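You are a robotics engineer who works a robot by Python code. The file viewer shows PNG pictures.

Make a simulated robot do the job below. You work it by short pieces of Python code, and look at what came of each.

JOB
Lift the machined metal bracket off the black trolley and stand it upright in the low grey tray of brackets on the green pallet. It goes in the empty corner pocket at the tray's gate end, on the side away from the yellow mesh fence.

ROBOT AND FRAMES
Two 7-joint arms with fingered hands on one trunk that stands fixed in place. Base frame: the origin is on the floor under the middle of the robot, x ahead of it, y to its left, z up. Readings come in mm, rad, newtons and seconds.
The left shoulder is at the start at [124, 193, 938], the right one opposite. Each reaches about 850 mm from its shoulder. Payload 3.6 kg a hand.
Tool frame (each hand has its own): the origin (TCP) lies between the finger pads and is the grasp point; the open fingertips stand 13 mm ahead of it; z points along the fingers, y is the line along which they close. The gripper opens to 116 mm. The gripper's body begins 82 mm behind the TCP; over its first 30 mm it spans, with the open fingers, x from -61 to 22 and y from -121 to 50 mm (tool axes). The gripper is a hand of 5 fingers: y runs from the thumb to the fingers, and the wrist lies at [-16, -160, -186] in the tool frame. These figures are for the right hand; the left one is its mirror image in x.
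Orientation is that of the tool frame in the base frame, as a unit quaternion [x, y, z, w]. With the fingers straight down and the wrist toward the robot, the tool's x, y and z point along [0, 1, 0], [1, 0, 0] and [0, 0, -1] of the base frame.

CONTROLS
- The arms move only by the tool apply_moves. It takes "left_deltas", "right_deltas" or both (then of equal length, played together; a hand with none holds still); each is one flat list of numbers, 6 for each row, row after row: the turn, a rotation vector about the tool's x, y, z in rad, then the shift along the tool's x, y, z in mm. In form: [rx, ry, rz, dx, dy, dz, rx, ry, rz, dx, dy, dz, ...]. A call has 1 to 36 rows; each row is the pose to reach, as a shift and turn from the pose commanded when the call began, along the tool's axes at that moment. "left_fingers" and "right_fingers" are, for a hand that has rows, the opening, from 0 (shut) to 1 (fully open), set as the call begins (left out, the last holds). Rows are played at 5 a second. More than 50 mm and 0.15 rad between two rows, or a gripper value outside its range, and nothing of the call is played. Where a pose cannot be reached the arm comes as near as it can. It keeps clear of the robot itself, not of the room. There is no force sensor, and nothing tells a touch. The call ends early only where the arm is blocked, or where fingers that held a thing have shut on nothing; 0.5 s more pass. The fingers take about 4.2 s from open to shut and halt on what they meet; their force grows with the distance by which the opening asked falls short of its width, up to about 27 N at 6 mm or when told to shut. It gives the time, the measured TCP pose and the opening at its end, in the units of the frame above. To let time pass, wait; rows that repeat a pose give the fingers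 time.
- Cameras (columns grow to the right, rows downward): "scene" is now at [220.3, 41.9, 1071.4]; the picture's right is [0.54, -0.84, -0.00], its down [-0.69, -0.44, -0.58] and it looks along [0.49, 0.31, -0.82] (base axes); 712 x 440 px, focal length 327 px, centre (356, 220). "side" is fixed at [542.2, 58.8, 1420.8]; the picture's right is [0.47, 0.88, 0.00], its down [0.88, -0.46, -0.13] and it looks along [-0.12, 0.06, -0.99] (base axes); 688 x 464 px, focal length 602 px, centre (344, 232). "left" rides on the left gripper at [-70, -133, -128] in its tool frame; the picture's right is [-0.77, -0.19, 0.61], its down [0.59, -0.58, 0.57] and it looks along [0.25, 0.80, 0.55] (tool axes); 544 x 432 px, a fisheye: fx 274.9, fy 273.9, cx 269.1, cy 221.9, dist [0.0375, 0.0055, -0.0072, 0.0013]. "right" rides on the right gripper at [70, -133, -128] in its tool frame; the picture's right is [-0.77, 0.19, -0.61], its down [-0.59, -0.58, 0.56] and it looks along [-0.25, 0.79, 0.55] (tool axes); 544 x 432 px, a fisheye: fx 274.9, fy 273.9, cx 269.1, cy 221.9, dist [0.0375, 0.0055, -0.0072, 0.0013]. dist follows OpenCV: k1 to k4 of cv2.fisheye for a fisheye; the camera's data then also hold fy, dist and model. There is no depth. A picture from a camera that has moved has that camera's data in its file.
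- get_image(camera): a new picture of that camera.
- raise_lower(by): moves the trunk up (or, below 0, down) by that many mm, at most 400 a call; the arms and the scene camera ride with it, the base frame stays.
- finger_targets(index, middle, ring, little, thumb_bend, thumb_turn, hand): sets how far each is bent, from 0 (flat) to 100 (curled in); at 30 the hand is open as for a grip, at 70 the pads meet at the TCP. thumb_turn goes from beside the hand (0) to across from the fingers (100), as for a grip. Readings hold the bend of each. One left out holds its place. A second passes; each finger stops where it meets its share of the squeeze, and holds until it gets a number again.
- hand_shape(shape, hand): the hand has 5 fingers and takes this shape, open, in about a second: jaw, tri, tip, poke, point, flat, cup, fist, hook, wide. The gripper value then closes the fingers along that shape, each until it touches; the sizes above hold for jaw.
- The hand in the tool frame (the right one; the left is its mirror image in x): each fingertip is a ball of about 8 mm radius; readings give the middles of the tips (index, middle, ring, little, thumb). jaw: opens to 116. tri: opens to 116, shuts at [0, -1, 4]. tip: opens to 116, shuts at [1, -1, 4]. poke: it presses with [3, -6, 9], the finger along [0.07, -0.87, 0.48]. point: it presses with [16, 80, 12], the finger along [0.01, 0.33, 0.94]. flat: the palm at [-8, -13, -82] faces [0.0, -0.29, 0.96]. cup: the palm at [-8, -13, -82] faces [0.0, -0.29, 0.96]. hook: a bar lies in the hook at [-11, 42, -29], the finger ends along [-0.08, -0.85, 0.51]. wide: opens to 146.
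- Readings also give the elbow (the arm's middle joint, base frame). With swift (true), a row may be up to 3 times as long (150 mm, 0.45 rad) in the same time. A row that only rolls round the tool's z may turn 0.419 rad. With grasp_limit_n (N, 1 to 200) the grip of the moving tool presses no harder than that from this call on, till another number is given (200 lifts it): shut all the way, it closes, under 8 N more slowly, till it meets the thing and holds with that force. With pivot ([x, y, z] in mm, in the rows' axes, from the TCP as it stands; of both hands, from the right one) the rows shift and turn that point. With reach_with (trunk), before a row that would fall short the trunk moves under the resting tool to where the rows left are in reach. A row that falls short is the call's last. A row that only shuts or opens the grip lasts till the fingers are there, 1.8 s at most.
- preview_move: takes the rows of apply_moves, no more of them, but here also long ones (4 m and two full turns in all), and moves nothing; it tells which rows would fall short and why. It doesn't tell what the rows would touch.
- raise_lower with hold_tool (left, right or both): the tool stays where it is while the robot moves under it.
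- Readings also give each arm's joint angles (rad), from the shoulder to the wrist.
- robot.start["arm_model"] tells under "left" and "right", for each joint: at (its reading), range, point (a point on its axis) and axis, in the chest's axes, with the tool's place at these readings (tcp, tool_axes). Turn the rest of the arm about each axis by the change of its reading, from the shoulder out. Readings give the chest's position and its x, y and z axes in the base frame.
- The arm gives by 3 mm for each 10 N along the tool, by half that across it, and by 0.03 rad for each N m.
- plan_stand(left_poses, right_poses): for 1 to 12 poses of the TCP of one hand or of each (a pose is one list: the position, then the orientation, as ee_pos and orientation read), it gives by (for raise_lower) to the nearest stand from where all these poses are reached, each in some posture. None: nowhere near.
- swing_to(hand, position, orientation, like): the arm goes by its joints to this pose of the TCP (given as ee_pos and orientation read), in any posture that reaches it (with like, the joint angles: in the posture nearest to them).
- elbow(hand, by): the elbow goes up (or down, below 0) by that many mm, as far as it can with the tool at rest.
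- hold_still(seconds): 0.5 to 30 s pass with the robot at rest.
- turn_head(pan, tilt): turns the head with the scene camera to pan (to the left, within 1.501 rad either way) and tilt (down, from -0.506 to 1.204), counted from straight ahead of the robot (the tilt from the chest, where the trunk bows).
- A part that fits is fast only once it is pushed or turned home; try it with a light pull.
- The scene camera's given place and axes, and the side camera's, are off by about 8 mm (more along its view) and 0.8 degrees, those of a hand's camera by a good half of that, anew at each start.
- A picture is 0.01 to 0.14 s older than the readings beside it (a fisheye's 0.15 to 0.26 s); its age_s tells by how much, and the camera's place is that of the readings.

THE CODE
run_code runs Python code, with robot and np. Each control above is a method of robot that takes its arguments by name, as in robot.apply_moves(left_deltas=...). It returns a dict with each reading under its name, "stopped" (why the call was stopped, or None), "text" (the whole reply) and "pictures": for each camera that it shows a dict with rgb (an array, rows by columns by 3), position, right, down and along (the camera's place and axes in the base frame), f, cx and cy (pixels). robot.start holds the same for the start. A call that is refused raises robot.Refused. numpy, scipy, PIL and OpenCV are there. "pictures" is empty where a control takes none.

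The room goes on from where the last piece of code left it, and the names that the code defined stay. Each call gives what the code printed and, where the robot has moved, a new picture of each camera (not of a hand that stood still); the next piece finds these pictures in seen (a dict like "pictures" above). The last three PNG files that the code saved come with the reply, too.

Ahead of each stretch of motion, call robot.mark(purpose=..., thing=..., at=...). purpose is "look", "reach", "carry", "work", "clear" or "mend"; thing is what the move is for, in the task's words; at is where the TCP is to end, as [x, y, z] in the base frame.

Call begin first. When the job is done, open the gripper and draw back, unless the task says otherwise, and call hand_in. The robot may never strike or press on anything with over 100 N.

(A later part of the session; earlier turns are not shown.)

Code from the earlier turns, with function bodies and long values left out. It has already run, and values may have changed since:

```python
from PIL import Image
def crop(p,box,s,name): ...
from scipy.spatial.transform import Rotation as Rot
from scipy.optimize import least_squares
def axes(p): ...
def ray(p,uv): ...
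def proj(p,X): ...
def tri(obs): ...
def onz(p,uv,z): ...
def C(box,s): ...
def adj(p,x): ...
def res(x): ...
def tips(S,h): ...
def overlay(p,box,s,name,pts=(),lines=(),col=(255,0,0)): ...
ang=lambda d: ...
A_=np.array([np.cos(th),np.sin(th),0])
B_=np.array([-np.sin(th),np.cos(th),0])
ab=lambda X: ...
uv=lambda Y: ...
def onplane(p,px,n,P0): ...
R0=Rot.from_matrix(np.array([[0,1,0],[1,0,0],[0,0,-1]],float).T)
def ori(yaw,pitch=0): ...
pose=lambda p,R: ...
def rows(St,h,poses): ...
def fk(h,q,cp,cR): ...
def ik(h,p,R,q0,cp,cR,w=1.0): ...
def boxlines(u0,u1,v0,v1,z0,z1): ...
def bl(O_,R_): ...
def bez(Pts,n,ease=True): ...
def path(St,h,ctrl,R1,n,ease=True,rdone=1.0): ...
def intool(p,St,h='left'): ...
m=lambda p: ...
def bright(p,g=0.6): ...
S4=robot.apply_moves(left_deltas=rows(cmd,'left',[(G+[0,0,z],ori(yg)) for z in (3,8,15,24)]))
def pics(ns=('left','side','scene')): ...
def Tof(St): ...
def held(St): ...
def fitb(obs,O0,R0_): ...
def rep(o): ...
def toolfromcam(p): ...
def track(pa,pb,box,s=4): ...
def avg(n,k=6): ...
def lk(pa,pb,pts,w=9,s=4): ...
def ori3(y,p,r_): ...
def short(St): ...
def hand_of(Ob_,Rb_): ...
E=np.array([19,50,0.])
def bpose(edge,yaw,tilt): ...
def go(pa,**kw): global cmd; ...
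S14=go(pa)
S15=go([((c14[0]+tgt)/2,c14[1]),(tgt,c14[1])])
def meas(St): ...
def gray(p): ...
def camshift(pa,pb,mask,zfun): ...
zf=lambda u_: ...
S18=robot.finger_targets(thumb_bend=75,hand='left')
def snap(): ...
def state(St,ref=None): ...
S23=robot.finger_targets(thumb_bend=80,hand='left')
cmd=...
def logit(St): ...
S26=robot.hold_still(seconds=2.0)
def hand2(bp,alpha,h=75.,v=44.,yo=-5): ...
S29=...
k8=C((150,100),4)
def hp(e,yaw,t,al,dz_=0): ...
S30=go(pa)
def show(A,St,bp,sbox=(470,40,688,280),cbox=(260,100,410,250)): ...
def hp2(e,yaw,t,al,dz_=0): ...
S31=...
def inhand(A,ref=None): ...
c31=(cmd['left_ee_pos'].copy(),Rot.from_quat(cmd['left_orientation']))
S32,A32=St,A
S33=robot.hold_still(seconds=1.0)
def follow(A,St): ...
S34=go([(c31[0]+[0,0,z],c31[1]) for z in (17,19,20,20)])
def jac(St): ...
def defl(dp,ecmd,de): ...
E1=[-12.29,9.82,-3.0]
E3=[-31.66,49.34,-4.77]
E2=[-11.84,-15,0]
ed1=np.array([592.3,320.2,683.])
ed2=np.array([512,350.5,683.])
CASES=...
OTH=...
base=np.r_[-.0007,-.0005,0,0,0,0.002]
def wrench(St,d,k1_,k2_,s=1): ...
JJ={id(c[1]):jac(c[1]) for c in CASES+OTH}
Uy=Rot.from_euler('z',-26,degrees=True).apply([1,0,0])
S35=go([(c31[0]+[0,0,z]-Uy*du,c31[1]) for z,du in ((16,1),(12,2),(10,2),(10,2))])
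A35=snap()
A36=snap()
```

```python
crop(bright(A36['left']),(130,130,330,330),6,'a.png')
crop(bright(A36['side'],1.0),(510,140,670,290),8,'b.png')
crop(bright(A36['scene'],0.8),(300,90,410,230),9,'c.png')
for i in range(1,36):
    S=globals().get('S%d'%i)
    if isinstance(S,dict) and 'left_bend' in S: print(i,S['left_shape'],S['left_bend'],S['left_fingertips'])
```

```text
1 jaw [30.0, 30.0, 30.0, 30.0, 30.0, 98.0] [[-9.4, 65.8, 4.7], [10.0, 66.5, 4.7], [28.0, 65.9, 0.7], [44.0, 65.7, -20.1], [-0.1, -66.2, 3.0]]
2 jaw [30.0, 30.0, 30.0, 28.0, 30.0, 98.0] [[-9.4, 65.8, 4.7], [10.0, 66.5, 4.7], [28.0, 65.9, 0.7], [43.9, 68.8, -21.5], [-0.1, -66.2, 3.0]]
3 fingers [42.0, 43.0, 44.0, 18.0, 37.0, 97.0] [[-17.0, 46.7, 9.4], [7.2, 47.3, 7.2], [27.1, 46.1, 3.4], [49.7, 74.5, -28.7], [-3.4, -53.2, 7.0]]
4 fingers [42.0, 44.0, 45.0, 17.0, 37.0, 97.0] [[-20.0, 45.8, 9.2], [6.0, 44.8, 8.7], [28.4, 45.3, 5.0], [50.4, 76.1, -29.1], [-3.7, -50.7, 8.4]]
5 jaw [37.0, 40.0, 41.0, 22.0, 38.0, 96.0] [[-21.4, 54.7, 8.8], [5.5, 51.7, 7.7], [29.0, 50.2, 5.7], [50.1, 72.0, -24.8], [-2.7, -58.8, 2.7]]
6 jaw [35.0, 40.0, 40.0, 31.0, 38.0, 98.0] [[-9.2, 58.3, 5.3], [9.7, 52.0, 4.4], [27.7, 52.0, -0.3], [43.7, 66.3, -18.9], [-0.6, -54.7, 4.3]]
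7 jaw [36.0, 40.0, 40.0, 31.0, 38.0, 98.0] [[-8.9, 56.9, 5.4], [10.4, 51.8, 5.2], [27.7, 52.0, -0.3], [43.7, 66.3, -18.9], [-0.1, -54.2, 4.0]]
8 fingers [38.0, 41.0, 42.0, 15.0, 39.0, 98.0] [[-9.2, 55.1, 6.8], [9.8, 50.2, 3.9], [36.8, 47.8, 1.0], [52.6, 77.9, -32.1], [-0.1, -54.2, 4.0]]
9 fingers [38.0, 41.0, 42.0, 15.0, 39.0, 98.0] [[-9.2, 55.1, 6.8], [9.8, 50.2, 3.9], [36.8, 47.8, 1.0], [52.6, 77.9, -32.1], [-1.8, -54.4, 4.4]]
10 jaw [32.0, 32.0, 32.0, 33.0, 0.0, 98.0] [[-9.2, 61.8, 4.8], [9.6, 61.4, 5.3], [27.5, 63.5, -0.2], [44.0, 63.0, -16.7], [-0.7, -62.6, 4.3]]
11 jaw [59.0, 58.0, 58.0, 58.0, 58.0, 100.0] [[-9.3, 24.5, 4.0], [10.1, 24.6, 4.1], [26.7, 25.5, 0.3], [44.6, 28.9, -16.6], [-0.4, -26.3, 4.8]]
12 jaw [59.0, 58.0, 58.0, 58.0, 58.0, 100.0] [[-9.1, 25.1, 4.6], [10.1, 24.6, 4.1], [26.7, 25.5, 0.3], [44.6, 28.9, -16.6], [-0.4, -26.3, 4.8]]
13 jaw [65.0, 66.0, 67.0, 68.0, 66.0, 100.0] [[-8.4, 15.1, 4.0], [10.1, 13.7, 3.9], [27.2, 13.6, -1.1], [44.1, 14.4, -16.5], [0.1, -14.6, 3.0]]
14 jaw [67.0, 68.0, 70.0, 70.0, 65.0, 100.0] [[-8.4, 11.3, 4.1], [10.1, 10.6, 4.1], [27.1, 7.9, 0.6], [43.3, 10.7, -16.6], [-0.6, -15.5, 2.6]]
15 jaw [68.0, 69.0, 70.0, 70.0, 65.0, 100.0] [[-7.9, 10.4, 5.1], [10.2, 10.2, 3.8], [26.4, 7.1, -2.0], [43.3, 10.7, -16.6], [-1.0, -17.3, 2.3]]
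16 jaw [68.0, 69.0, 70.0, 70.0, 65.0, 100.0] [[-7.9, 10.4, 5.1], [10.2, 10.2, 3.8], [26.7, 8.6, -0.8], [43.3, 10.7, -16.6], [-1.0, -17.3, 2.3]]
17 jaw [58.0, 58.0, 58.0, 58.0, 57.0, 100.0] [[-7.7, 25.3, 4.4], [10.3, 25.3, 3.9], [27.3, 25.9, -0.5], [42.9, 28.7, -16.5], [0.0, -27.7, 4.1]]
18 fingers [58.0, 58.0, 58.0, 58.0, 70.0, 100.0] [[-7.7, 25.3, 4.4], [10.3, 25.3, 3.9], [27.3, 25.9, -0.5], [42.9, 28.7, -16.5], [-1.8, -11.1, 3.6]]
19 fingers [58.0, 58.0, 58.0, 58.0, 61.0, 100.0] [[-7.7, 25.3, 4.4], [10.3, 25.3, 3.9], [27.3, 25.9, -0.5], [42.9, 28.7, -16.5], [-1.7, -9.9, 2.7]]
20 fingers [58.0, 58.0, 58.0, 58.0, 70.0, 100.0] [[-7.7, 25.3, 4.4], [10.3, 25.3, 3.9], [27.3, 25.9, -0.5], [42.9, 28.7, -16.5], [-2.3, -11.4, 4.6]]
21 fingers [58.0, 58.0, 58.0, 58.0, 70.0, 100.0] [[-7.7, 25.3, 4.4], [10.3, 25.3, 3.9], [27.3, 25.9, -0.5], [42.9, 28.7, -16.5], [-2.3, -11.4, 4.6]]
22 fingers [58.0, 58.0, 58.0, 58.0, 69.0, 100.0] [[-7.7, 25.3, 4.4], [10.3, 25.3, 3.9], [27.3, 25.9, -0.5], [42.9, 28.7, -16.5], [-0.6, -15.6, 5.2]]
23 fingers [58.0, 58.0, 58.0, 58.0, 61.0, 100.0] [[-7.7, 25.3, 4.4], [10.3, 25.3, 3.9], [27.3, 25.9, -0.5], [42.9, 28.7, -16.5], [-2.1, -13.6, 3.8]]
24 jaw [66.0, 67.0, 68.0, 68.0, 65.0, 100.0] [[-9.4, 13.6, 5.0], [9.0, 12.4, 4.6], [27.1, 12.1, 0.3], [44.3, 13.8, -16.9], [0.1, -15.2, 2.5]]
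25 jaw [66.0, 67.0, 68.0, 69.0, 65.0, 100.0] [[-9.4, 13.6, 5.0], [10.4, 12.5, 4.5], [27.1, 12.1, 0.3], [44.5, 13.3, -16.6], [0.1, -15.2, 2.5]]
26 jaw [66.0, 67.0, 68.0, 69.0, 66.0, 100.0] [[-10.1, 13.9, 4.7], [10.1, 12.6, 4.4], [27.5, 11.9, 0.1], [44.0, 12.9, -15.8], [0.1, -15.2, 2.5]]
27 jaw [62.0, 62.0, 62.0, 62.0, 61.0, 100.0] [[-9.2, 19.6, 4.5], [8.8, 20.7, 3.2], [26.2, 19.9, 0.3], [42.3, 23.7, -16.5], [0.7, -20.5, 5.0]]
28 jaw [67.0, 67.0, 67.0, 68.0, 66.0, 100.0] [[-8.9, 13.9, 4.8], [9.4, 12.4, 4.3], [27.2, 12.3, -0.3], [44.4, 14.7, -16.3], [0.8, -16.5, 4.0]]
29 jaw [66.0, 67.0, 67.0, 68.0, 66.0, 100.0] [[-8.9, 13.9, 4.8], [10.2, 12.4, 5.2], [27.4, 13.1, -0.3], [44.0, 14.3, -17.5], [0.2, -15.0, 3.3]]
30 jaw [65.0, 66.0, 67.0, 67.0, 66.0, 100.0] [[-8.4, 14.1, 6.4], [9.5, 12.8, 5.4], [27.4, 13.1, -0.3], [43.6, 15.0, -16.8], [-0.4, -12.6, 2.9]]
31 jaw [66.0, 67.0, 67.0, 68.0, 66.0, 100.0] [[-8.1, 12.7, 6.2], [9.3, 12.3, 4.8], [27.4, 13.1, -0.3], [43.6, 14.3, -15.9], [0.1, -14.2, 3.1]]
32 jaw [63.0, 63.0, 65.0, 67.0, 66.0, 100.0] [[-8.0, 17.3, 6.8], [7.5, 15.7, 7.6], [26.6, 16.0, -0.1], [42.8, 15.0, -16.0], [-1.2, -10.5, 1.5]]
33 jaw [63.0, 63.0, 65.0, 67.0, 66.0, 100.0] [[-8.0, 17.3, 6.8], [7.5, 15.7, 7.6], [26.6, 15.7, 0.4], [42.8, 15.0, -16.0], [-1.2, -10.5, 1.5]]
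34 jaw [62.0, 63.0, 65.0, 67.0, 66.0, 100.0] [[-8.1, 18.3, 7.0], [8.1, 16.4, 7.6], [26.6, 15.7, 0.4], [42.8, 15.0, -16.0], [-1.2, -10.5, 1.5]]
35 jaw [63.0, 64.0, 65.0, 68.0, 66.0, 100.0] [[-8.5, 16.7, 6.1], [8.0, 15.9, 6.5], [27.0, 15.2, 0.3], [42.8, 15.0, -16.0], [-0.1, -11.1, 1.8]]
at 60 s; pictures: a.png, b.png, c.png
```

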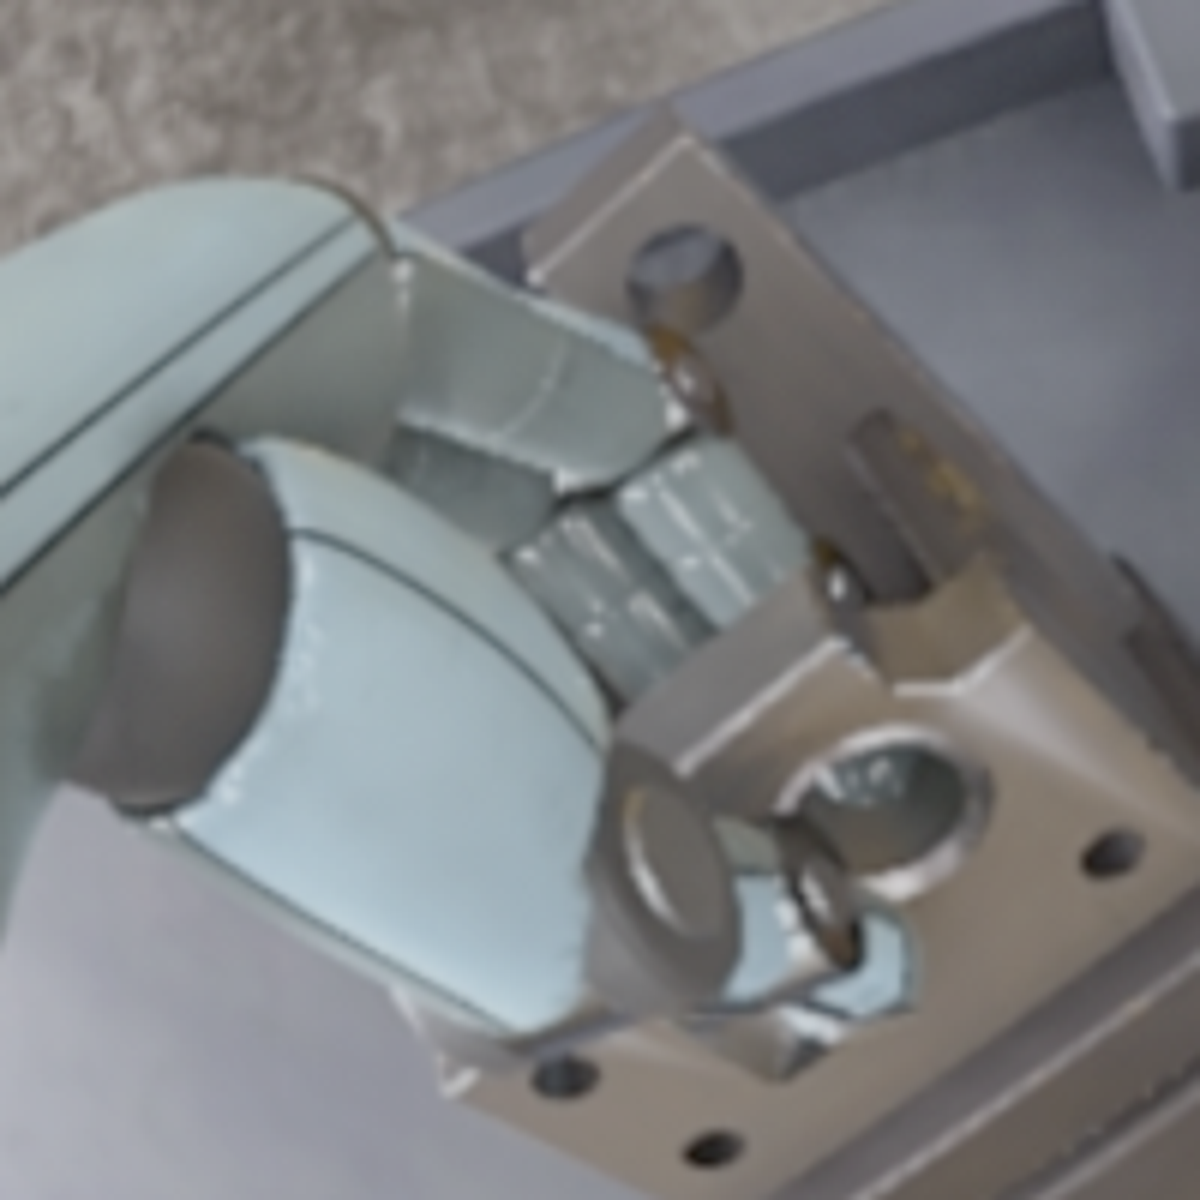

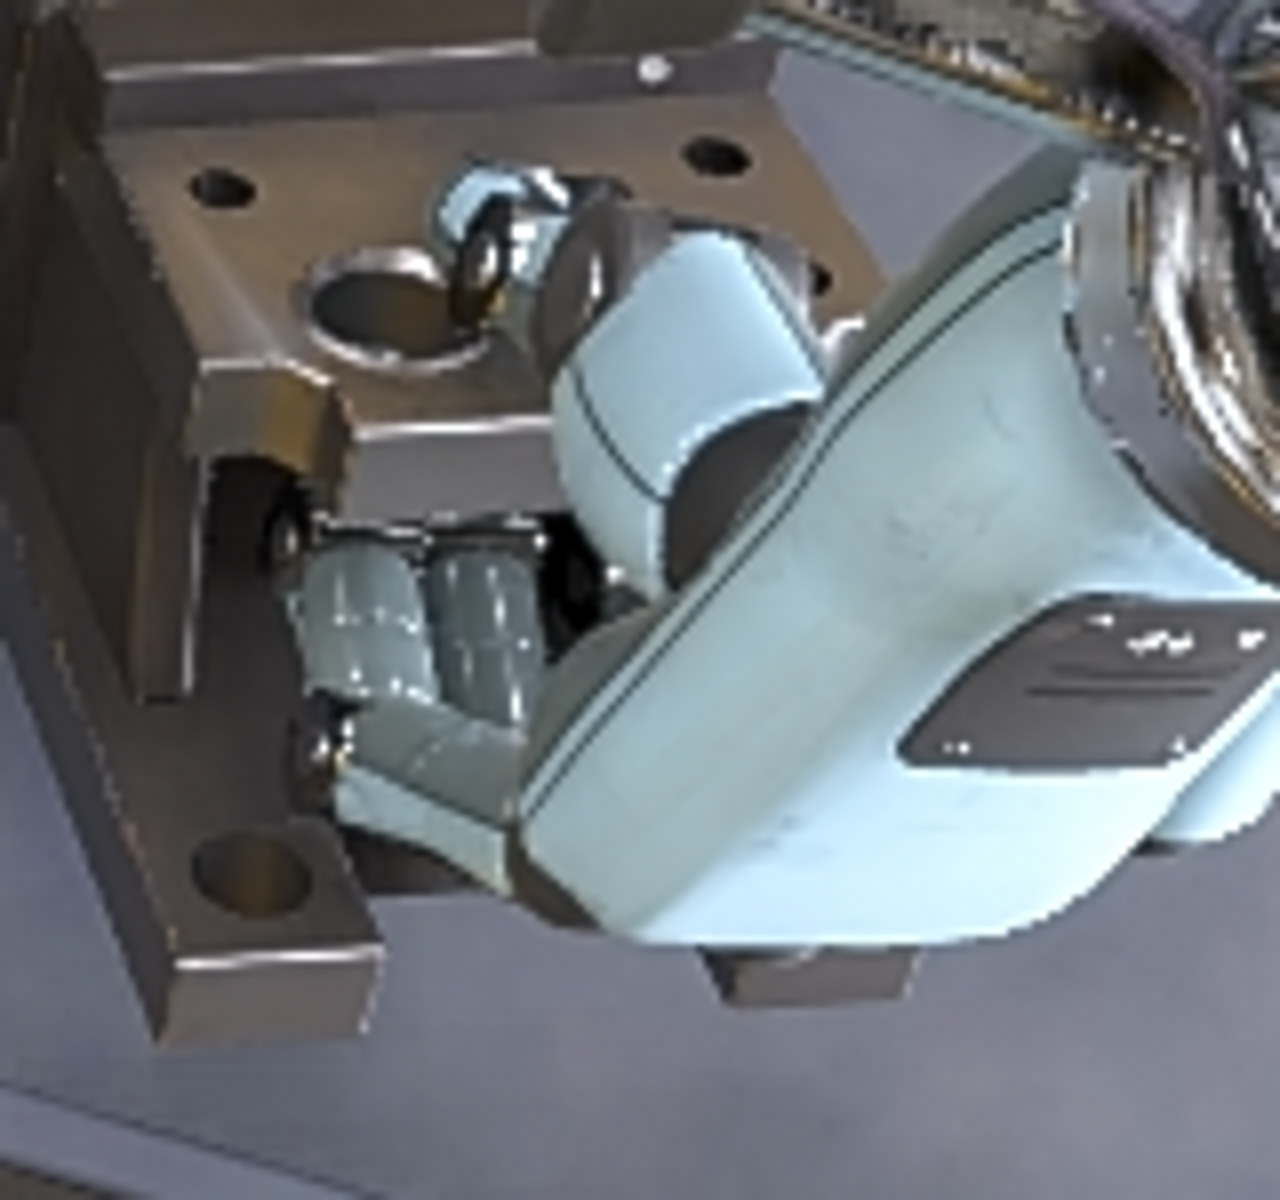

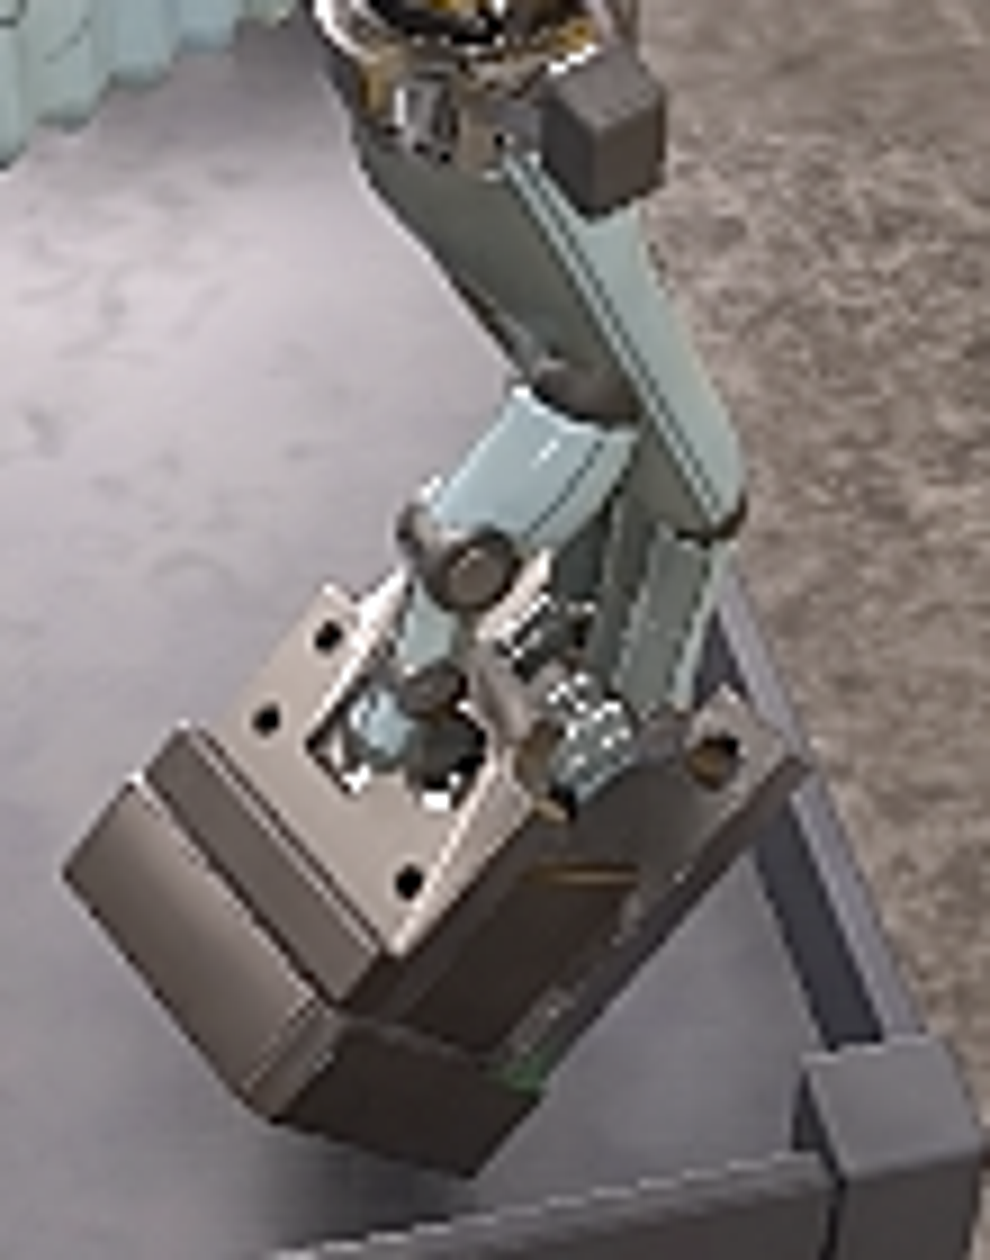

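```python
ka=C((130,130),6);kb=C((510,140),8);kc=C((300,90),9)
L,Sd,Sc=A36['left'],A36['side'],A36['scene']
pT=np.array([528.4,335.0,809.4]);RT=Rot.from_quat(S35['left_orientation'])
def tri3(obs):
    s=least_squares(lambda X:np.concatenate([proj(p,X)-px for p,px in obs]),pT);return s.x,np.sqrt(np.mean(s.fun**2))
obs=[(L,'h1',ka(1112,855)),(L,'h2',ka(713,1150)),(L,'h3',ka(565,1078)),(L,'he',ka(686,277)),(L,'bigFO',ka(685,135)),(L,'bigFI',ka(535,278)),
(Sd,'h1',kb(222,188)),(Sd,'h2',kb(716,155)),(Sd,'he',kb(253,873)),(Sd,'bigFO',kb(176,963)),(Sd,'bigFI',kb(383,950)),(Sd,'bigBO',kb(158,1045)),(Sd,'smBI',kb(735,1005)),(Sd,'smBO',kb(905,997)),
(Sc,'h1',kc(408,881)),(Sc,'h2',kc(265,719)),(Sc,'h3',kc(328,634)),(Sc,'he',kc(714,758))]
O36,R36,e=fitb(obs,*bpose(np.array([512,350.5,683]),-26,50));print(O36+R36.apply(E),R36.as_euler('ZYX',degrees=True),e)
for n,o in dict(PIP=[(L,ka(688,380)),(Sd,kb(318,750)),(Sc,kc(665,735))],DIP=[(L,ka(838,585)),(Sd,kb(285,530)),(Sc,kc(555,805))],MCP=[(L,ka(390,255)),(Sd,kb(520,850)),(Sc,kc(715,525))],
   TIP_=[(L,ka(820,895)),(Sd,kb(478,262)),(Sc,kc(437,685))],TMCP=[(L,ka(672,860)),(Sd,kb(570,285)),(Sc,kc(475,572))]).items():
    X,e=tri3(o);print(n,'tool',RT.inv().apply(X-pT),'br',R36.inv().apply(X-O36),e)
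print(R36.inv().apply(tips(S35,'left')-O36))
for n,px in dict(bore=ka(885,805),bl=ka(785,820),br=ka(990,790),w1=ka(778,1080),w2=ka(680,1025)).items():
    print(n,R36.inv().apply(onplane(L,px,O36+R36.apply([-65.7,0,0]),R36.apply([1,0,0]))-O36))
```

```text
[512.42 347.27 686.9 ] [-25.77  50.21  -1.84] 0.6841760000859849
PIP tool [-19.58  45.34 -37.21] br [-19.05  19.53 130.65] 0.5380604105651516
DIP tool [-17.16  33.91  -6.42] br [-29.83  23.48  99.79] 0.8680584626844897
MCP tool [-15.33  19.12 -83.03] br [-45.65  24.2  176.21] 0.7243684063537511
TIP_ tool [ -8.03 -17.78 -14.62] br [-80.97  35.61 107.53] 0.8724589906707486
TMCP tool [-12.37 -36.06 -45.45] br [-99.96  31.62 137.97] 0.8131441546338183
[[-46.77  32.78  87.12]
 [-46.53  49.3   87.16]
 [-46.14  68.14  93.87]
 [-45.6   83.48 110.59]
 [-74.06  42.79  91.27]]
bore [1058.96  473.68 -897.25]
bl [1170.64  606.82 -919.53]
br [ 956.75  353.41 -877.91]
w1 [ 1061.72   849.67 -1146.32]
w2 [ 1222.86   960.94 -1124.57]
at 60 s; pictures: none, as the robot has not moved
```

```python
print([ (j['range']) for j in robot.start['arm_model']['left']['joints']] if 'joints' in robot.start['arm_model']['left'] else robot.start['arm_model']['left'])
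def hk(edge,yaw,th,al,tip,h=62.,v=50.,yo=0):
    O,R=bpose(np.array(edge,float),yaw,th);Rh=R*ori3(yo,-al,0)
    return O+R.apply([-42.7,v,h])-Rh.apply([10,tip[0],tip[1]]),Rh
cen=268*A_-432*B_+np.array([0,0,257.])
for yaw in (-45,-20,0,15,30,45):
    f=np.array([np.cos(np.radians(yaw)),np.sin(np.radians(yaw)),0]);out=[]
    for th,al,tip in ((60,20,(-5,-5.5)),(60,35,(-14.5,-15.6)),(40,20,(-5,-5.5)),(20,20,(-5,-5.5)),(0,20,(-5,-5.5)),(20,5,(12,5)),(0,5,(12,5))):
        p,R=hk(cen+35*f,yaw,th,al,tip)
        r=robot.plan_stand(left_poses=[pose(p,R)]);out.append(r.get('by'))
    print(yaw,out)
```

```text
{'at': [-0.10943, 0.17925, -0.43633, 2.46022, -0.3749, -1.18455, 0.42377], 'range': [[-1.15192, 2.96706], [-0.40143, 2.56563], [-2.56563, 2.56563], [0.03491, 2.51327], [-2.86234, 2.86234], [-2.00713, 2.00713], [-3.00197, 3.00197]], 'point': [[19.8, 124.7, 0.0], [17.6, 192.7, 0.2], [7.5, 209.2, -91.4], [10.3, 236.5, -310.0], [89.2, 195.9, -271.7], [217.4, 121.4, -143.8], [268.8, 121.4, -163.6]], 'axis': [[0.0, -0.9554, -0.2954], [0.9941, 0.0322, -0.1041], [0.1081, -0.1765, 0.9784], [-0.4083, -0.9052, -0.1182], [-0.6549, 0.3806, -0.6528], [-0.1471, -0.9116, -0.3839], [-0.9333, -0.0006, 0.359]], 'slides': [False, False, False, False, False, False, False], 'tcp': [433.6, 105.3, -260.6], 'tool_axes': [[-0.0006, 1.0, 0.0], [0.9338, 0.0005, 0.3577], [0.3577, 0.0003, -0.9338]]}
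-45 [None, -300.0, -300.0, -300.0, -300.0, -300.0, -300.0]
-20 [None, -300.0, -300.0, -300.0, None, -300.0, None]
0 [None, -300.0, -300.0, -300.0, None, -300.0, None]
15 [None, -300.0, -300.0, -300.0, None, -300.0, None]
30 [-300.0, -300.0, -300.0, -300.0, None, -300.0, None]
45 [-300.0, -300.0, -300.0, None, None, -300.0, None]
at 60 s; pictures: scene, side
```

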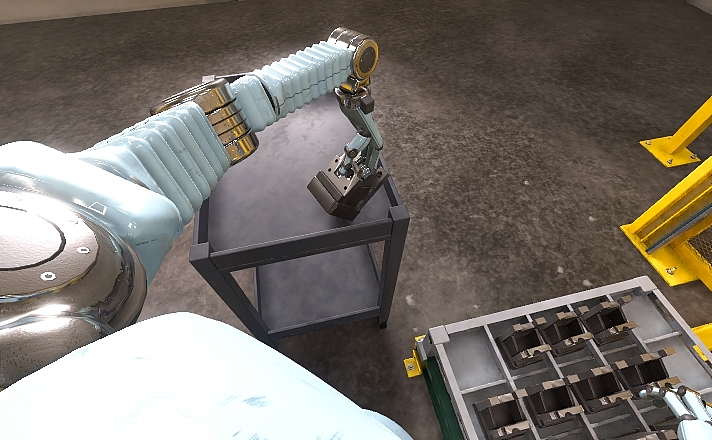

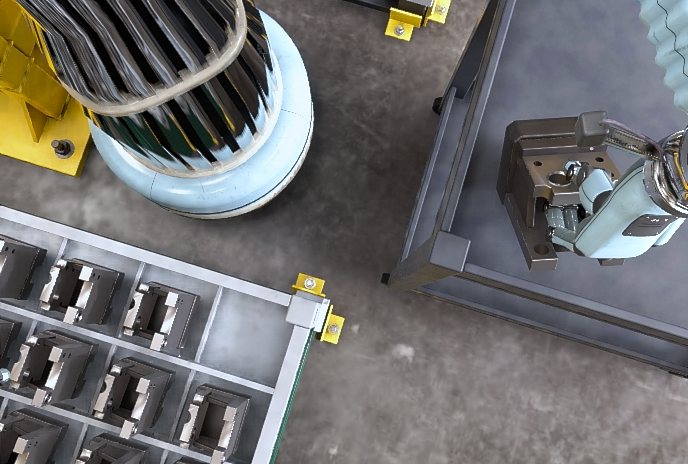

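```python
S0=robot.start
print(S0['chest position'],S0['chest axes'],S0.get('trunk travel left (down, up)'))
for i in (1,2,3): print(globals()['S%d'%i]['chest position'],globals()['S%d'%i]['chest axes'][0])
cp0=np.array(S0['chest position']);cR0=np.array(S0['chest axes']).T
cp1=np.array(S35['chest position']);cR1=np.array(S35['chest axes']).T
def chest(by):
    s=-by/260; return cp1+(cp0-cp1)*s,(Rot.from_rotvec((Rot.from_matrix(cR0)*Rot.from_matrix(cR1).inv()).as_rotvec()*s)*Rot.from_matrix(cR1)).as_matrix()
np.set_printoptions(precision=2,suppress=True,linewidth=170)
for yawE in (45,30):
  q=np.array(S35['left_joint angles']);e0=np.array([512,347,790.]);eE=cen+35*np.array([np.cos(np.radians(yawE)),np.sin(np.radians(yawE)),0])
  print('yaw',yawE)
  for s in np.linspace(0,1,6):
    p,R=hk(e0+(eE+[0,0,533]-e0)*s,-26+(yawE+26)*s,68,22,(-5,-5.5));q,e=ik('left',p,R,q,*chest(0));print(p,q,round(e,1))
  for s in np.linspace(0,1,6)[1:]:
    p,R=hk(eE+[0,0,533*(1-s)],yawE,68-13*s,22,(-5,-5.5));q,e=ik('left',p,R,q,*chest(-320*s));print(p,q,round(e,1))
  for th,al,tip in ((40,22,(-5,-5.5)),(25,5,(12,5)),(10,-10,(35,5)),(0,-20,(50,5)),(0,-10,(35,5)),(0,0,(20,5))):
    p,R=hk(eE,yawE,th,al,tip);q,e=ik('left',p,R,q,*chest(-320));print(th,al,p,q,round(e,1),robot.plan_stand(left_poses=[pose(p,R)]).get('by'),fk('left',q,*chest(-320))[2][[3,5]].ravel())
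```

```text
[107.6, -0.2, 945.8] [[0.934, 0.0, -0.3573], [0.0, 1.0, 0.0001], [0.3573, -0.0001, 0.934]] [-137.0, 625.0]
[23.9, -0.0, 1203.9] [0.9967, 0.0, -0.0812]
[25.2, -0.3, 1205.2] [0.9967, -0.0003, -0.0806]
[23.1, 1.2, 1204.7] [0.9967, 0.0003, -0.0809]
yaw 45
[538.08 323.16 863.02] [ 0.91  0.88 -0.6   1.18  1.11 -1.62 -0.16] 0.0
[544.67 242.64 863.02] [ 0.94  0.76 -0.61  1.25  1.04 -1.67  0.24] 0.0
[549.37 163.14 863.02] [ 0.98  0.62 -0.62  1.27  0.95 -1.72  0.61] 0.0
[551.97  84.17 863.02] [ 1.03  0.46 -0.63  1.24  0.87 -1.76  0.95] 0.0
[552.41   5.19 863.02] [ 1.08  0.29 -0.64  1.16  0.79 -1.78  1.28] 0.0
[550.76 -74.32 863.02] [ 1.16  0.1  -0.64  1.    0.71 -1.77  1.58] 0.0
[548.39 -76.69 757.88] [ 1.12  0.11 -0.69  1.11  0.63 -1.75  1.64] 0.0
[545.98 -79.1  652.59] [ 1.1   0.12 -0.75  1.17  0.55 -1.72  1.7 ] 0.0
[543.53 -81.55 547.14] [ 1.08  0.12 -0.8   1.2   0.46 -1.67  1.75] 0.0
[541.04 -84.04 441.53] [ 1.07  0.1  -0.86  1.19  0.37 -1.61  1.8 ] 0.0
[538.53 -86.55 335.77] [ 1.07  0.08 -0.91  1.14  0.28 -1.55  1.85] 0.0
40 22 [ 523.71 -101.37  337.38] [ 1.09 -0.04 -1.08  1.07  0.06 -1.65  2.03] 0.0 -300.0 [ 336.56  102.47  632.48  445.34 -156.87  564.14]
25 5 [ 499.02 -126.07  348.07] [ 1.08 -0.08 -1.08  1.11  0.07 -1.7   2.05] 0.0 -300.0 [ 328.95   91.33  631.47  426.28 -175.93  577.99]
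10 -10 [ 469.39 -155.69  345.44] [ 1.06 -0.17 -1.11  1.04  0.05 -1.71  2.1 ] 0.0 -300.0 [ 313.78   65.61  633.35  396.66 -205.55  575.37]
0 -20 [ 451.15 -173.93  340.8 ] [ 1.06 -0.24 -1.13  0.97  0.03 -1.7   2.13] 0.0 -300.0 [ 302.89   47.7   636.64  378.42 -223.8   570.72]
0 -10 [ 459.41 -165.68  330.  ] [ 1.09 -0.35 -1.22  0.72 -0.05 -1.66  2.21] 0.0 None [ 290.22   16.13  650.52  359.37 -242.84  541.38]
0 0 [ 469.02 -156.06  324.  ] [ 1.21 -0.4  -1.57  0.57  0.23 -1.65  2.38] 11.6 None [ 294.55   -2.38  668.14  342.34 -244.88  517.58]
yaw 30
[538.08 323.16 863.02] [ 0.91  0.88 -0.6   1.18  1.11 -1.62 -0.16] 0.0
[544.87 239.58 863.02] [ 0.95  0.75 -0.62  1.25  1.04 -1.67  0.19] 0.0
[550.51 156.71 863.02] [ 1.    0.61 -0.64  1.25  0.96 -1.71  0.51] 0.0
[554.89  74.29 863.02] [ 1.07  0.44 -0.66  1.18  0.89 -1.74  0.8 ] 0.0
[557.93  -7.92 863.02] [ 1.15  0.26 -0.68  1.05  0.82 -1.73  1.06] 0.0
[559.63 -90.18 863.02] [ 1.27  0.05 -0.68  0.79  0.76 -1.66  1.28] 0.0
[556.74 -91.85 757.88] [ 1.2   0.08 -0.73  0.96  0.68 -1.66  1.37] 0.0
[553.78 -93.56 652.59] [ 1.16  0.1  -0.78  1.06  0.6  -1.63  1.44] 0.0
[550.78 -95.29 547.14] [ 1.13  0.1  -0.84  1.12  0.51 -1.58  1.5 ] 0.0
[547.74 -97.05 441.53] [ 1.12  0.1  -0.89  1.14  0.41 -1.53  1.56] 0.0
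[544.66 -98.83 335.77] [ 1.11  0.09 -0.94  1.11  0.31 -1.46  1.62] 0.0
40 22 [ 526.51 -109.3   337.38] [ 1.07  0.02 -1.12  1.17  0.05 -1.56  1.83] 0.0 -300.0 [ 337.82  122.02  627.37  436.45 -142.62  564.14]
25 5 [ 496.27 -126.77  348.07] [ 1.04  0.   -1.13  1.25  0.05 -1.64  1.85] 0.0 -300.0 [ 329.    117.17  622.86  413.1  -156.1   578.  ]
10 -10 [ 459.99 -147.71  345.44] [ 1.   -0.06 -1.18  1.25  0.01 -1.68  1.9 ] 0.0 -300.0 [ 312.23  101.91  617.43  376.82 -177.05  575.37]
0 -20 [ 437.64 -160.61  340.8 ] [ 0.98 -0.1  -1.21  1.22 -0.01 -1.69  1.94] 0.0 -300.0 [ 300.64   90.94  615.01  354.48 -189.95  570.73]
0 -10 [ 447.75 -154.78  330.  ] [ 0.99 -0.17 -1.31  1.08 -0.13 -1.68  2.02] 0.0 -300.0 [ 292.57   72.91  618.29  331.16 -203.42  541.38]
0 0 [ 459.53 -147.98  324.  ] [ 0.99 -0.25 -1.4   0.89 -0.23 -1.68  2.11] 0.0 None [ 281.11   50.27  624.02  312.79 -214.02  510.41]
at 60 s; pictures: scene, side
```

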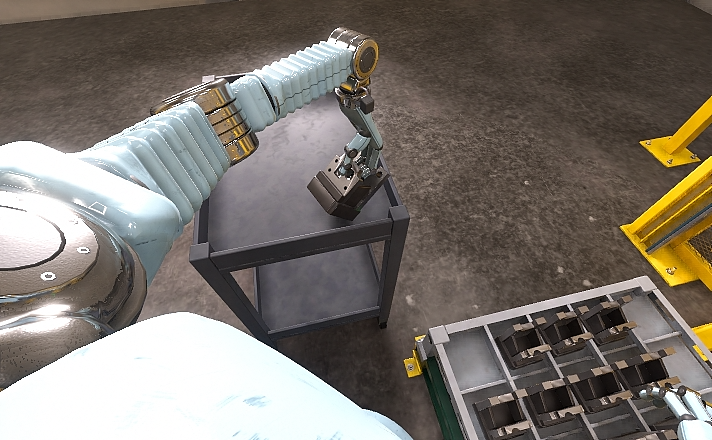

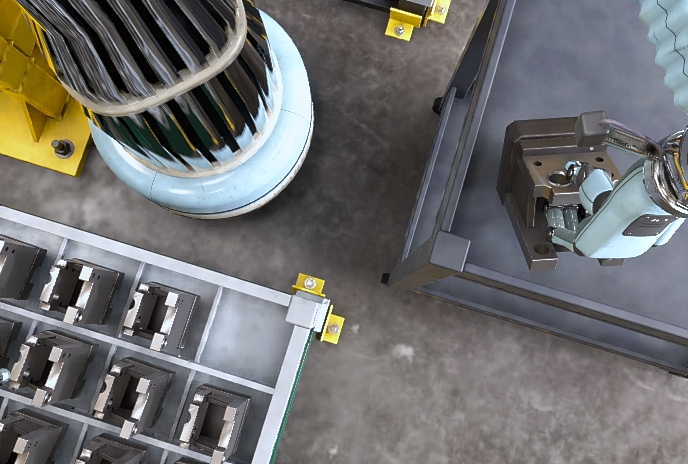

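```python
robot.mark(purpose='mend',thing='machined metal bracket',at=[520,338,790])
S37=robot.finger_targets(thumb_bend=30,hand='left');short(S37);meas(S37)
A37=snap()
def track(Aa,Ab,obs):
    out=[]
    for n in ('left','side','scene'):
        o=[(k,px) for p,k,px in obs if p is Aa[n]]
        if not o: continue
        r=lk(Aa[n],Ab[n],np.array([px for k,px in o],np.float32),9)
        out+=[(Ab[n],k,tuple(x)) for (k,_),x in zip(o,np.array(r).reshape(-1,2))]
    return out
obs36=obs
try:
    obs37=track(A36,A37,obs36);O37,R37,e=fitb(obs37,O36,R36);print(O37+R37.apply(E),R37.as_euler('ZYX',degrees=True),e)
    print(R37.inv().apply(tips(S37,'left')-O37));show(A37,S37,(O37,R37),cbox=(280,90,420,240))
except Exception as ex: print(ex)
```

```text
{'time': 60.9, 'stopped': None, 'left_ee_pos': [527.7, 333.9, 810.8], 'left_gripper_width': 61.5, 'left_shape': 'fingers', 'left_bend': [62.0, 63.0, 65.0, 68.0, 36.0, 100.0]} [-31.31  49.23  -4.62]
[[-9.0, 18.0, 6.6], [7.4, 17.2, 7.0], [27.0, 15.2, 0.3], [43.2, 14.6, -16.1], [6.5, -57.0, 5.6]]
measured [644.24 360.81 836.48] [-69.7   54.02 -36.53] give [116.77  25.8   25.23] [-38.04   4.68 -31.77]
[425.89  81.29 617.33] [-119.98  -38.81  144.98] 304.7695926314623
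[[ -73.27  247.56 -228.03]
 [ -86.34  254.4  -235.27]
 [ -98.89  261.28 -250.37]
 [-105.86  262.73 -272.3 ]
 [ -50.76  318.84 -244.73]]
at 61 s; pictures: scene, left, side, a.png, b.png, c.png
```

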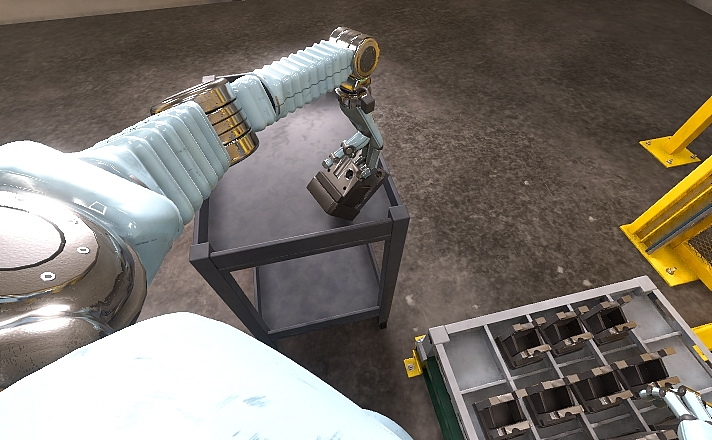

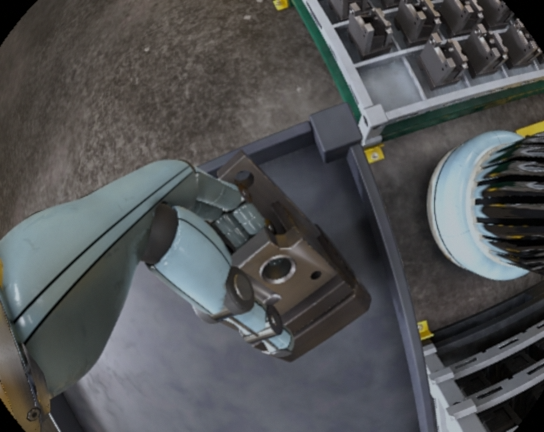

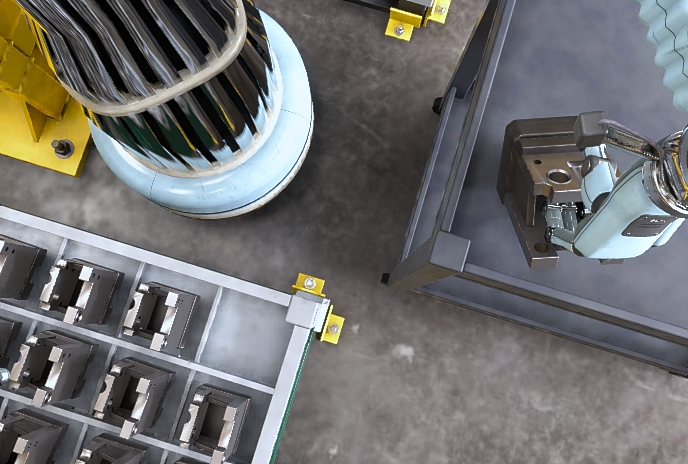

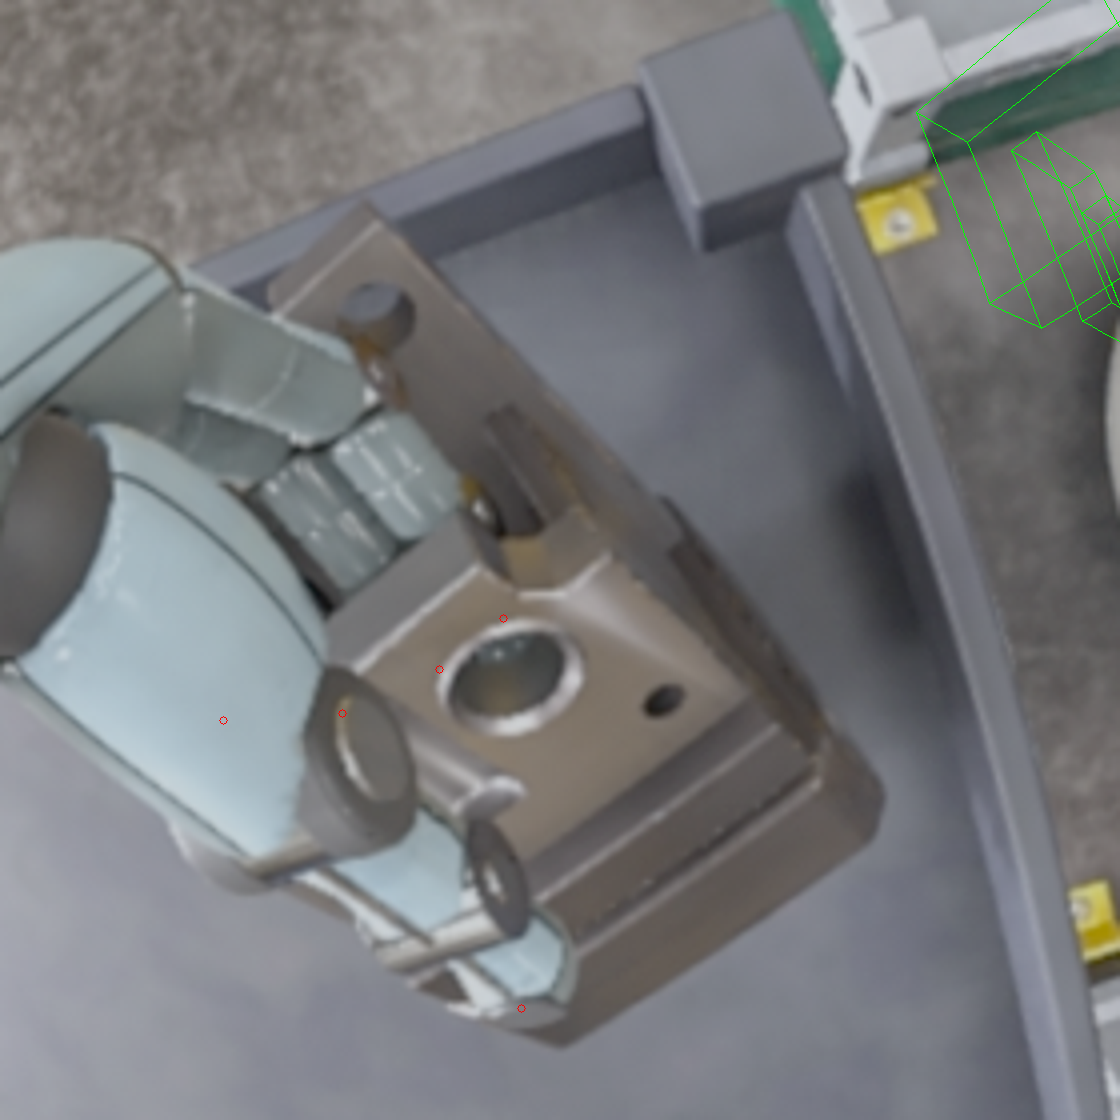

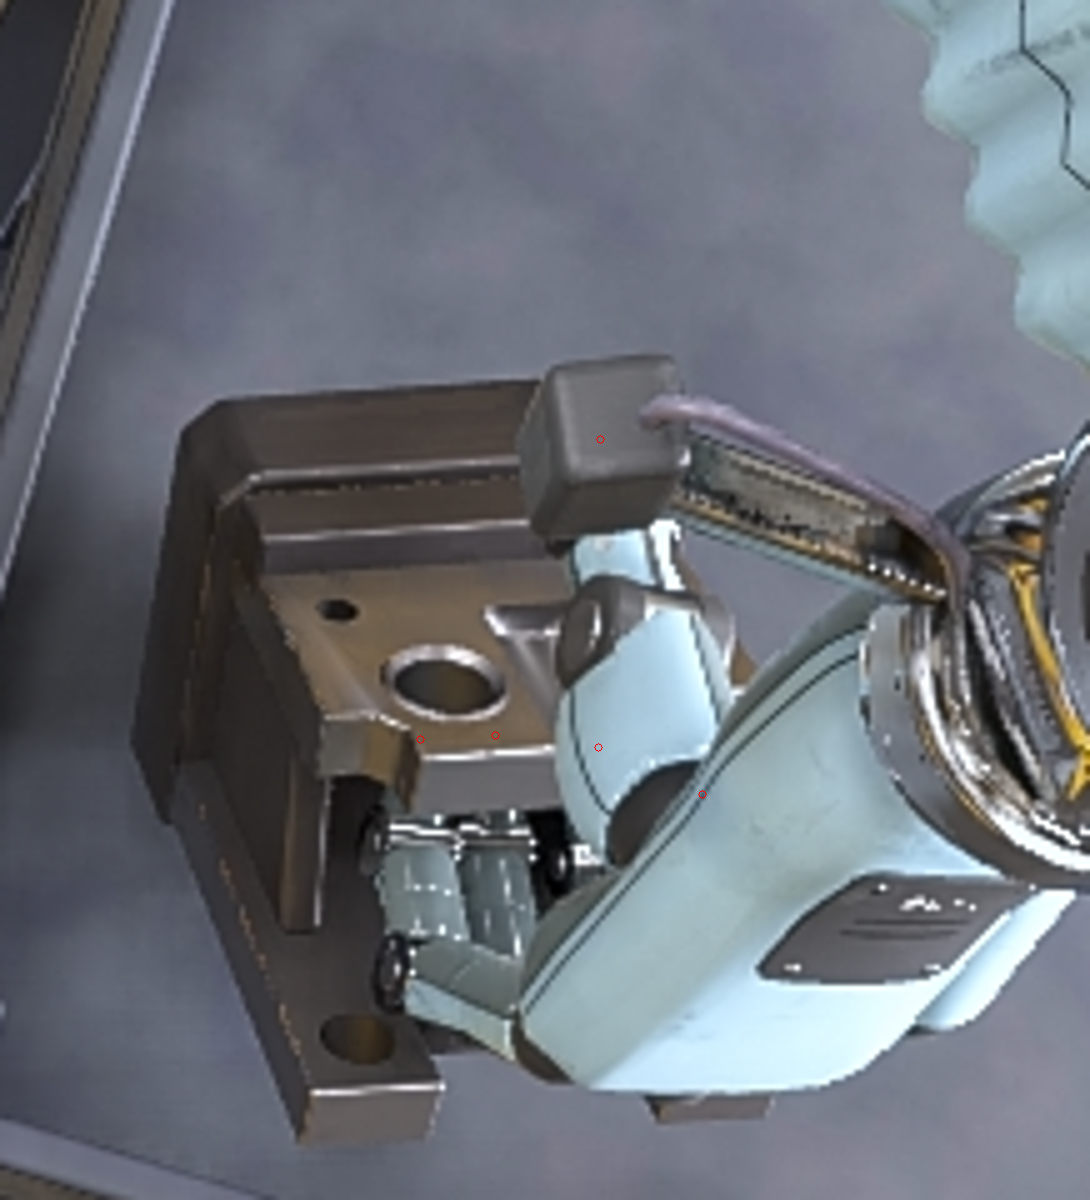

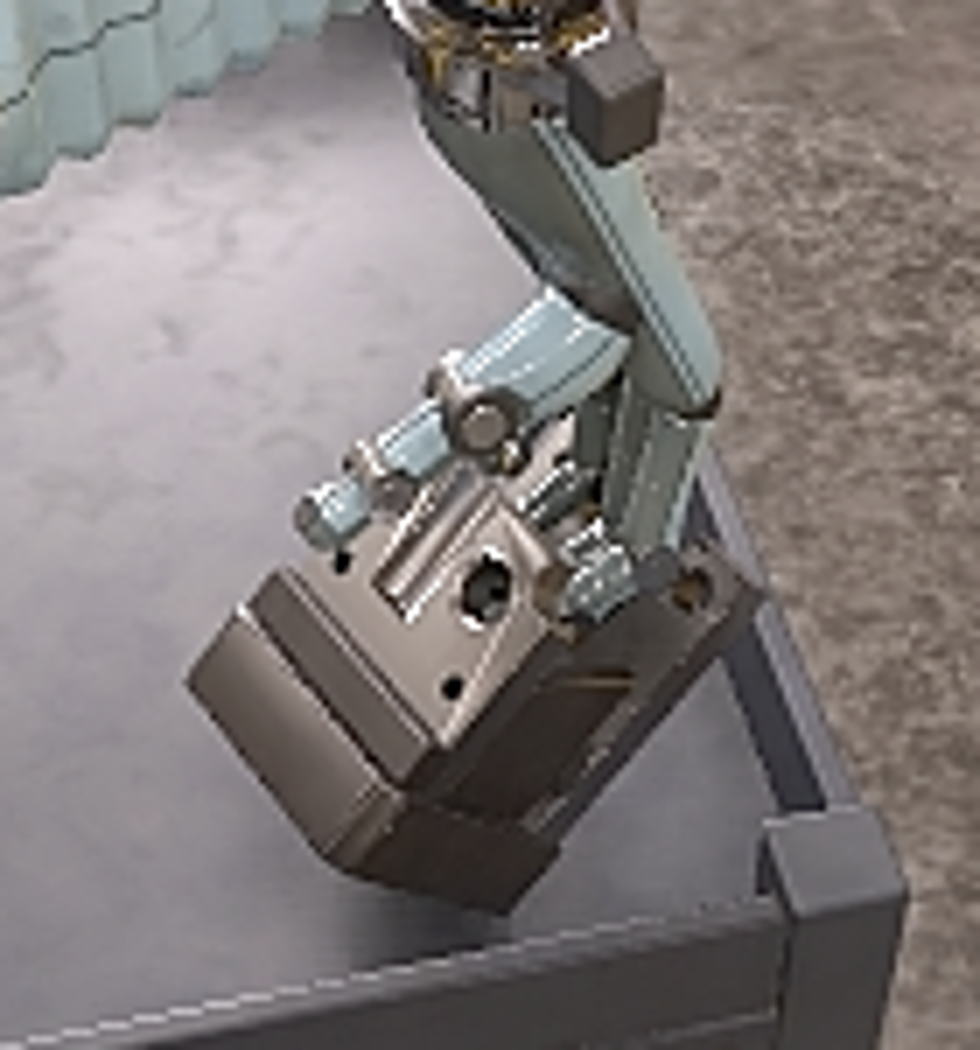

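```python
S=robot.start
meas(S37)
def track(Aa,Ab,obs,w=9):
    out=[]
    for n in ('left','side','scene'):
        o=[(k,px) for p,k,px in obs if p is Aa[n]]
        if not o: continue
        pts=np.array([px for k,px in o],np.float32);r=pts+lk(Aa[n],Ab[n],pts,w)
        out+=[(Ab[n],k,tuple(x)) for (k,_),x in zip(o,r)]
    return out
k13=C((470,40),5);k14=C((280,90),7)
def lab(A,l={},s={},c={},ks=None):
    ks=ks or (k8,k13,k14)
    return [(A[n],k,kk(*px)) for n,d,kk in zip(('left','side','scene'),(l,s,c),ks) for k,px in d.items()]
obs37=lab(A37,dict(h1=(664,699),he=(378,313),bigFO=(378,222),bigFI=(273,316),shF=(478,568),stepF=(608,555)),dict(h1=(338,610),he=(358,1038),bigFO=(311,1094),bigFI=(441,1086),bigBO=(300,1143),smBI=(659,1120),smBO=(768,1114),stepF=(323,720),shF=(420,760)),dict(h1=(452,688),h2=(341,559),he=(691,588)))
def report(obs,St,O,R):
    O,R,e=fitb(obs,O,R);ed=O+R.apply(E);print('edge',ed,'ab',ab(ed),'ypr',R.as_euler('ZYX',degrees=True),'rms',round(e,2))
    print('tips in bracket\n',R.inv().apply(tips(St,'left')-O));print('hand rel',(R.inv()*Rot.from_quat(St['left_orientation'])*R0.inv()).as_euler('ZYX',degrees=True));return O,R
O37,R37=report(obs37,S37,O36,R36)
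for n,o in dict(ribT=[(A37['left'],k8(510,408)),(A37['side'],k13(280,930)),(A37['scene'],k14(635,680))],ribS=[(A37['side'],k13(297,745)),(A37['scene'],k14(540,688))],ledge=[(A37['left'],k8(775,727)),(A37['side'],k13(265,539)),(A37['scene'],k14(405,785))]).items():
    X,e=tri3(o);print(n,R37.inv().apply(X-O37),e)
```

```text
measured [527.95 333.74 811.2 ] [-31.4   49.25  -4.71] give [ 0.47 -1.28 -0.05] [ 0.26 -0.09  0.06]
edge [514.45 348.29 682.69] ab [ 610.05 -117.5   682.69] ypr [-25.65  48.22  -1.24] rms 0.91
tips in bracket
 [[ -47.19   30.6    91.61]
 [ -46.94   47.02   91.47]
 [ -47.54   66.6    98.49]
 [ -46.76   82.54  115.14]
 [-121.     50.85   94.43]]
hand rel [-3.67  1.22  0.84]
ribT [ 0.01  8.2  96.16] 0.6970079039120317
ribS [-41.65   7.43  84.1 ] 0.20326212688792553
ledge [-66.67   7.    39.06] 0.9709827765207224
at 61 s; pictures: none, as the robot has not moved
```

```python
Ob,Rb_=bpose(np.array([513.5,348,683.]),-25.7,49)
Vb=Rb_.apply([0,1,0]);Fb=np.cross(Vb,[0,0,1.])
def cur(): return np.array(cmd['left_ee_pos']),Rot.from_quat(cmd['left_orientation'])
def about(pt_tool,dp,dpitch,n,ease=True,start=None,ax=None):
    p,R=start or cur();c=p+R.apply(pt_tool);o=[];ax=Vb if ax is None else ax
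    for k in np.arange(1,n+1)/n:
        if ease:k=0.4*k+0.6*(3*k*k-2*k**3)
        Rk=Rot.from_rotvec(ax*np.radians(dpitch)*k)*R;o.append((c+np.array(dp)*k-Rk.apply(pt_tool),Rk))
    return o
pa=about([8,17,7],Rb_.apply([0,-2,-22]),-10,7)
print(pa[-1][0])
robot.mark(purpose='reach',thing='machined metal bracket',at=[float(x) for x in pa[-1][0]])
S38=go(pa+[pa[-1]]);meas(S38);A38=snap()
show(A38,S38,(O37,R37),cbox=(280,90,420,240))
```

```text
[508.93 341.72 795.5 ]
{'time': 63.0, 'stopped': None, 'left_ee_pos': [510.4, 340.3, 797.7], 'left_gripper_width': 64.5, 'left_shape': 'fingers', 'left_bend': [63.0, 64.0, 65.0, 68.0, 36.0, 100.0]} [-30.29  39.01  -2.79]
[[-7.4, 16.2, 6.6], [8.1, 16.0, 6.7], [27.0, 15.2, 0.3], [42.9, 14.2, -16.7], [6.8, -61.5, 5.2]]
cmd [508.93 341.72 795.5 ] [-30.72  39.39  -3.43]
measured [509.97 340.75 797.76] [-30.32  39.07  -2.81] give [ 1.04 -0.96  2.26] [ 0.4  -0.32  0.62]
at 63 s; pictures: scene, left, side, a.png, b.png, c.png
```

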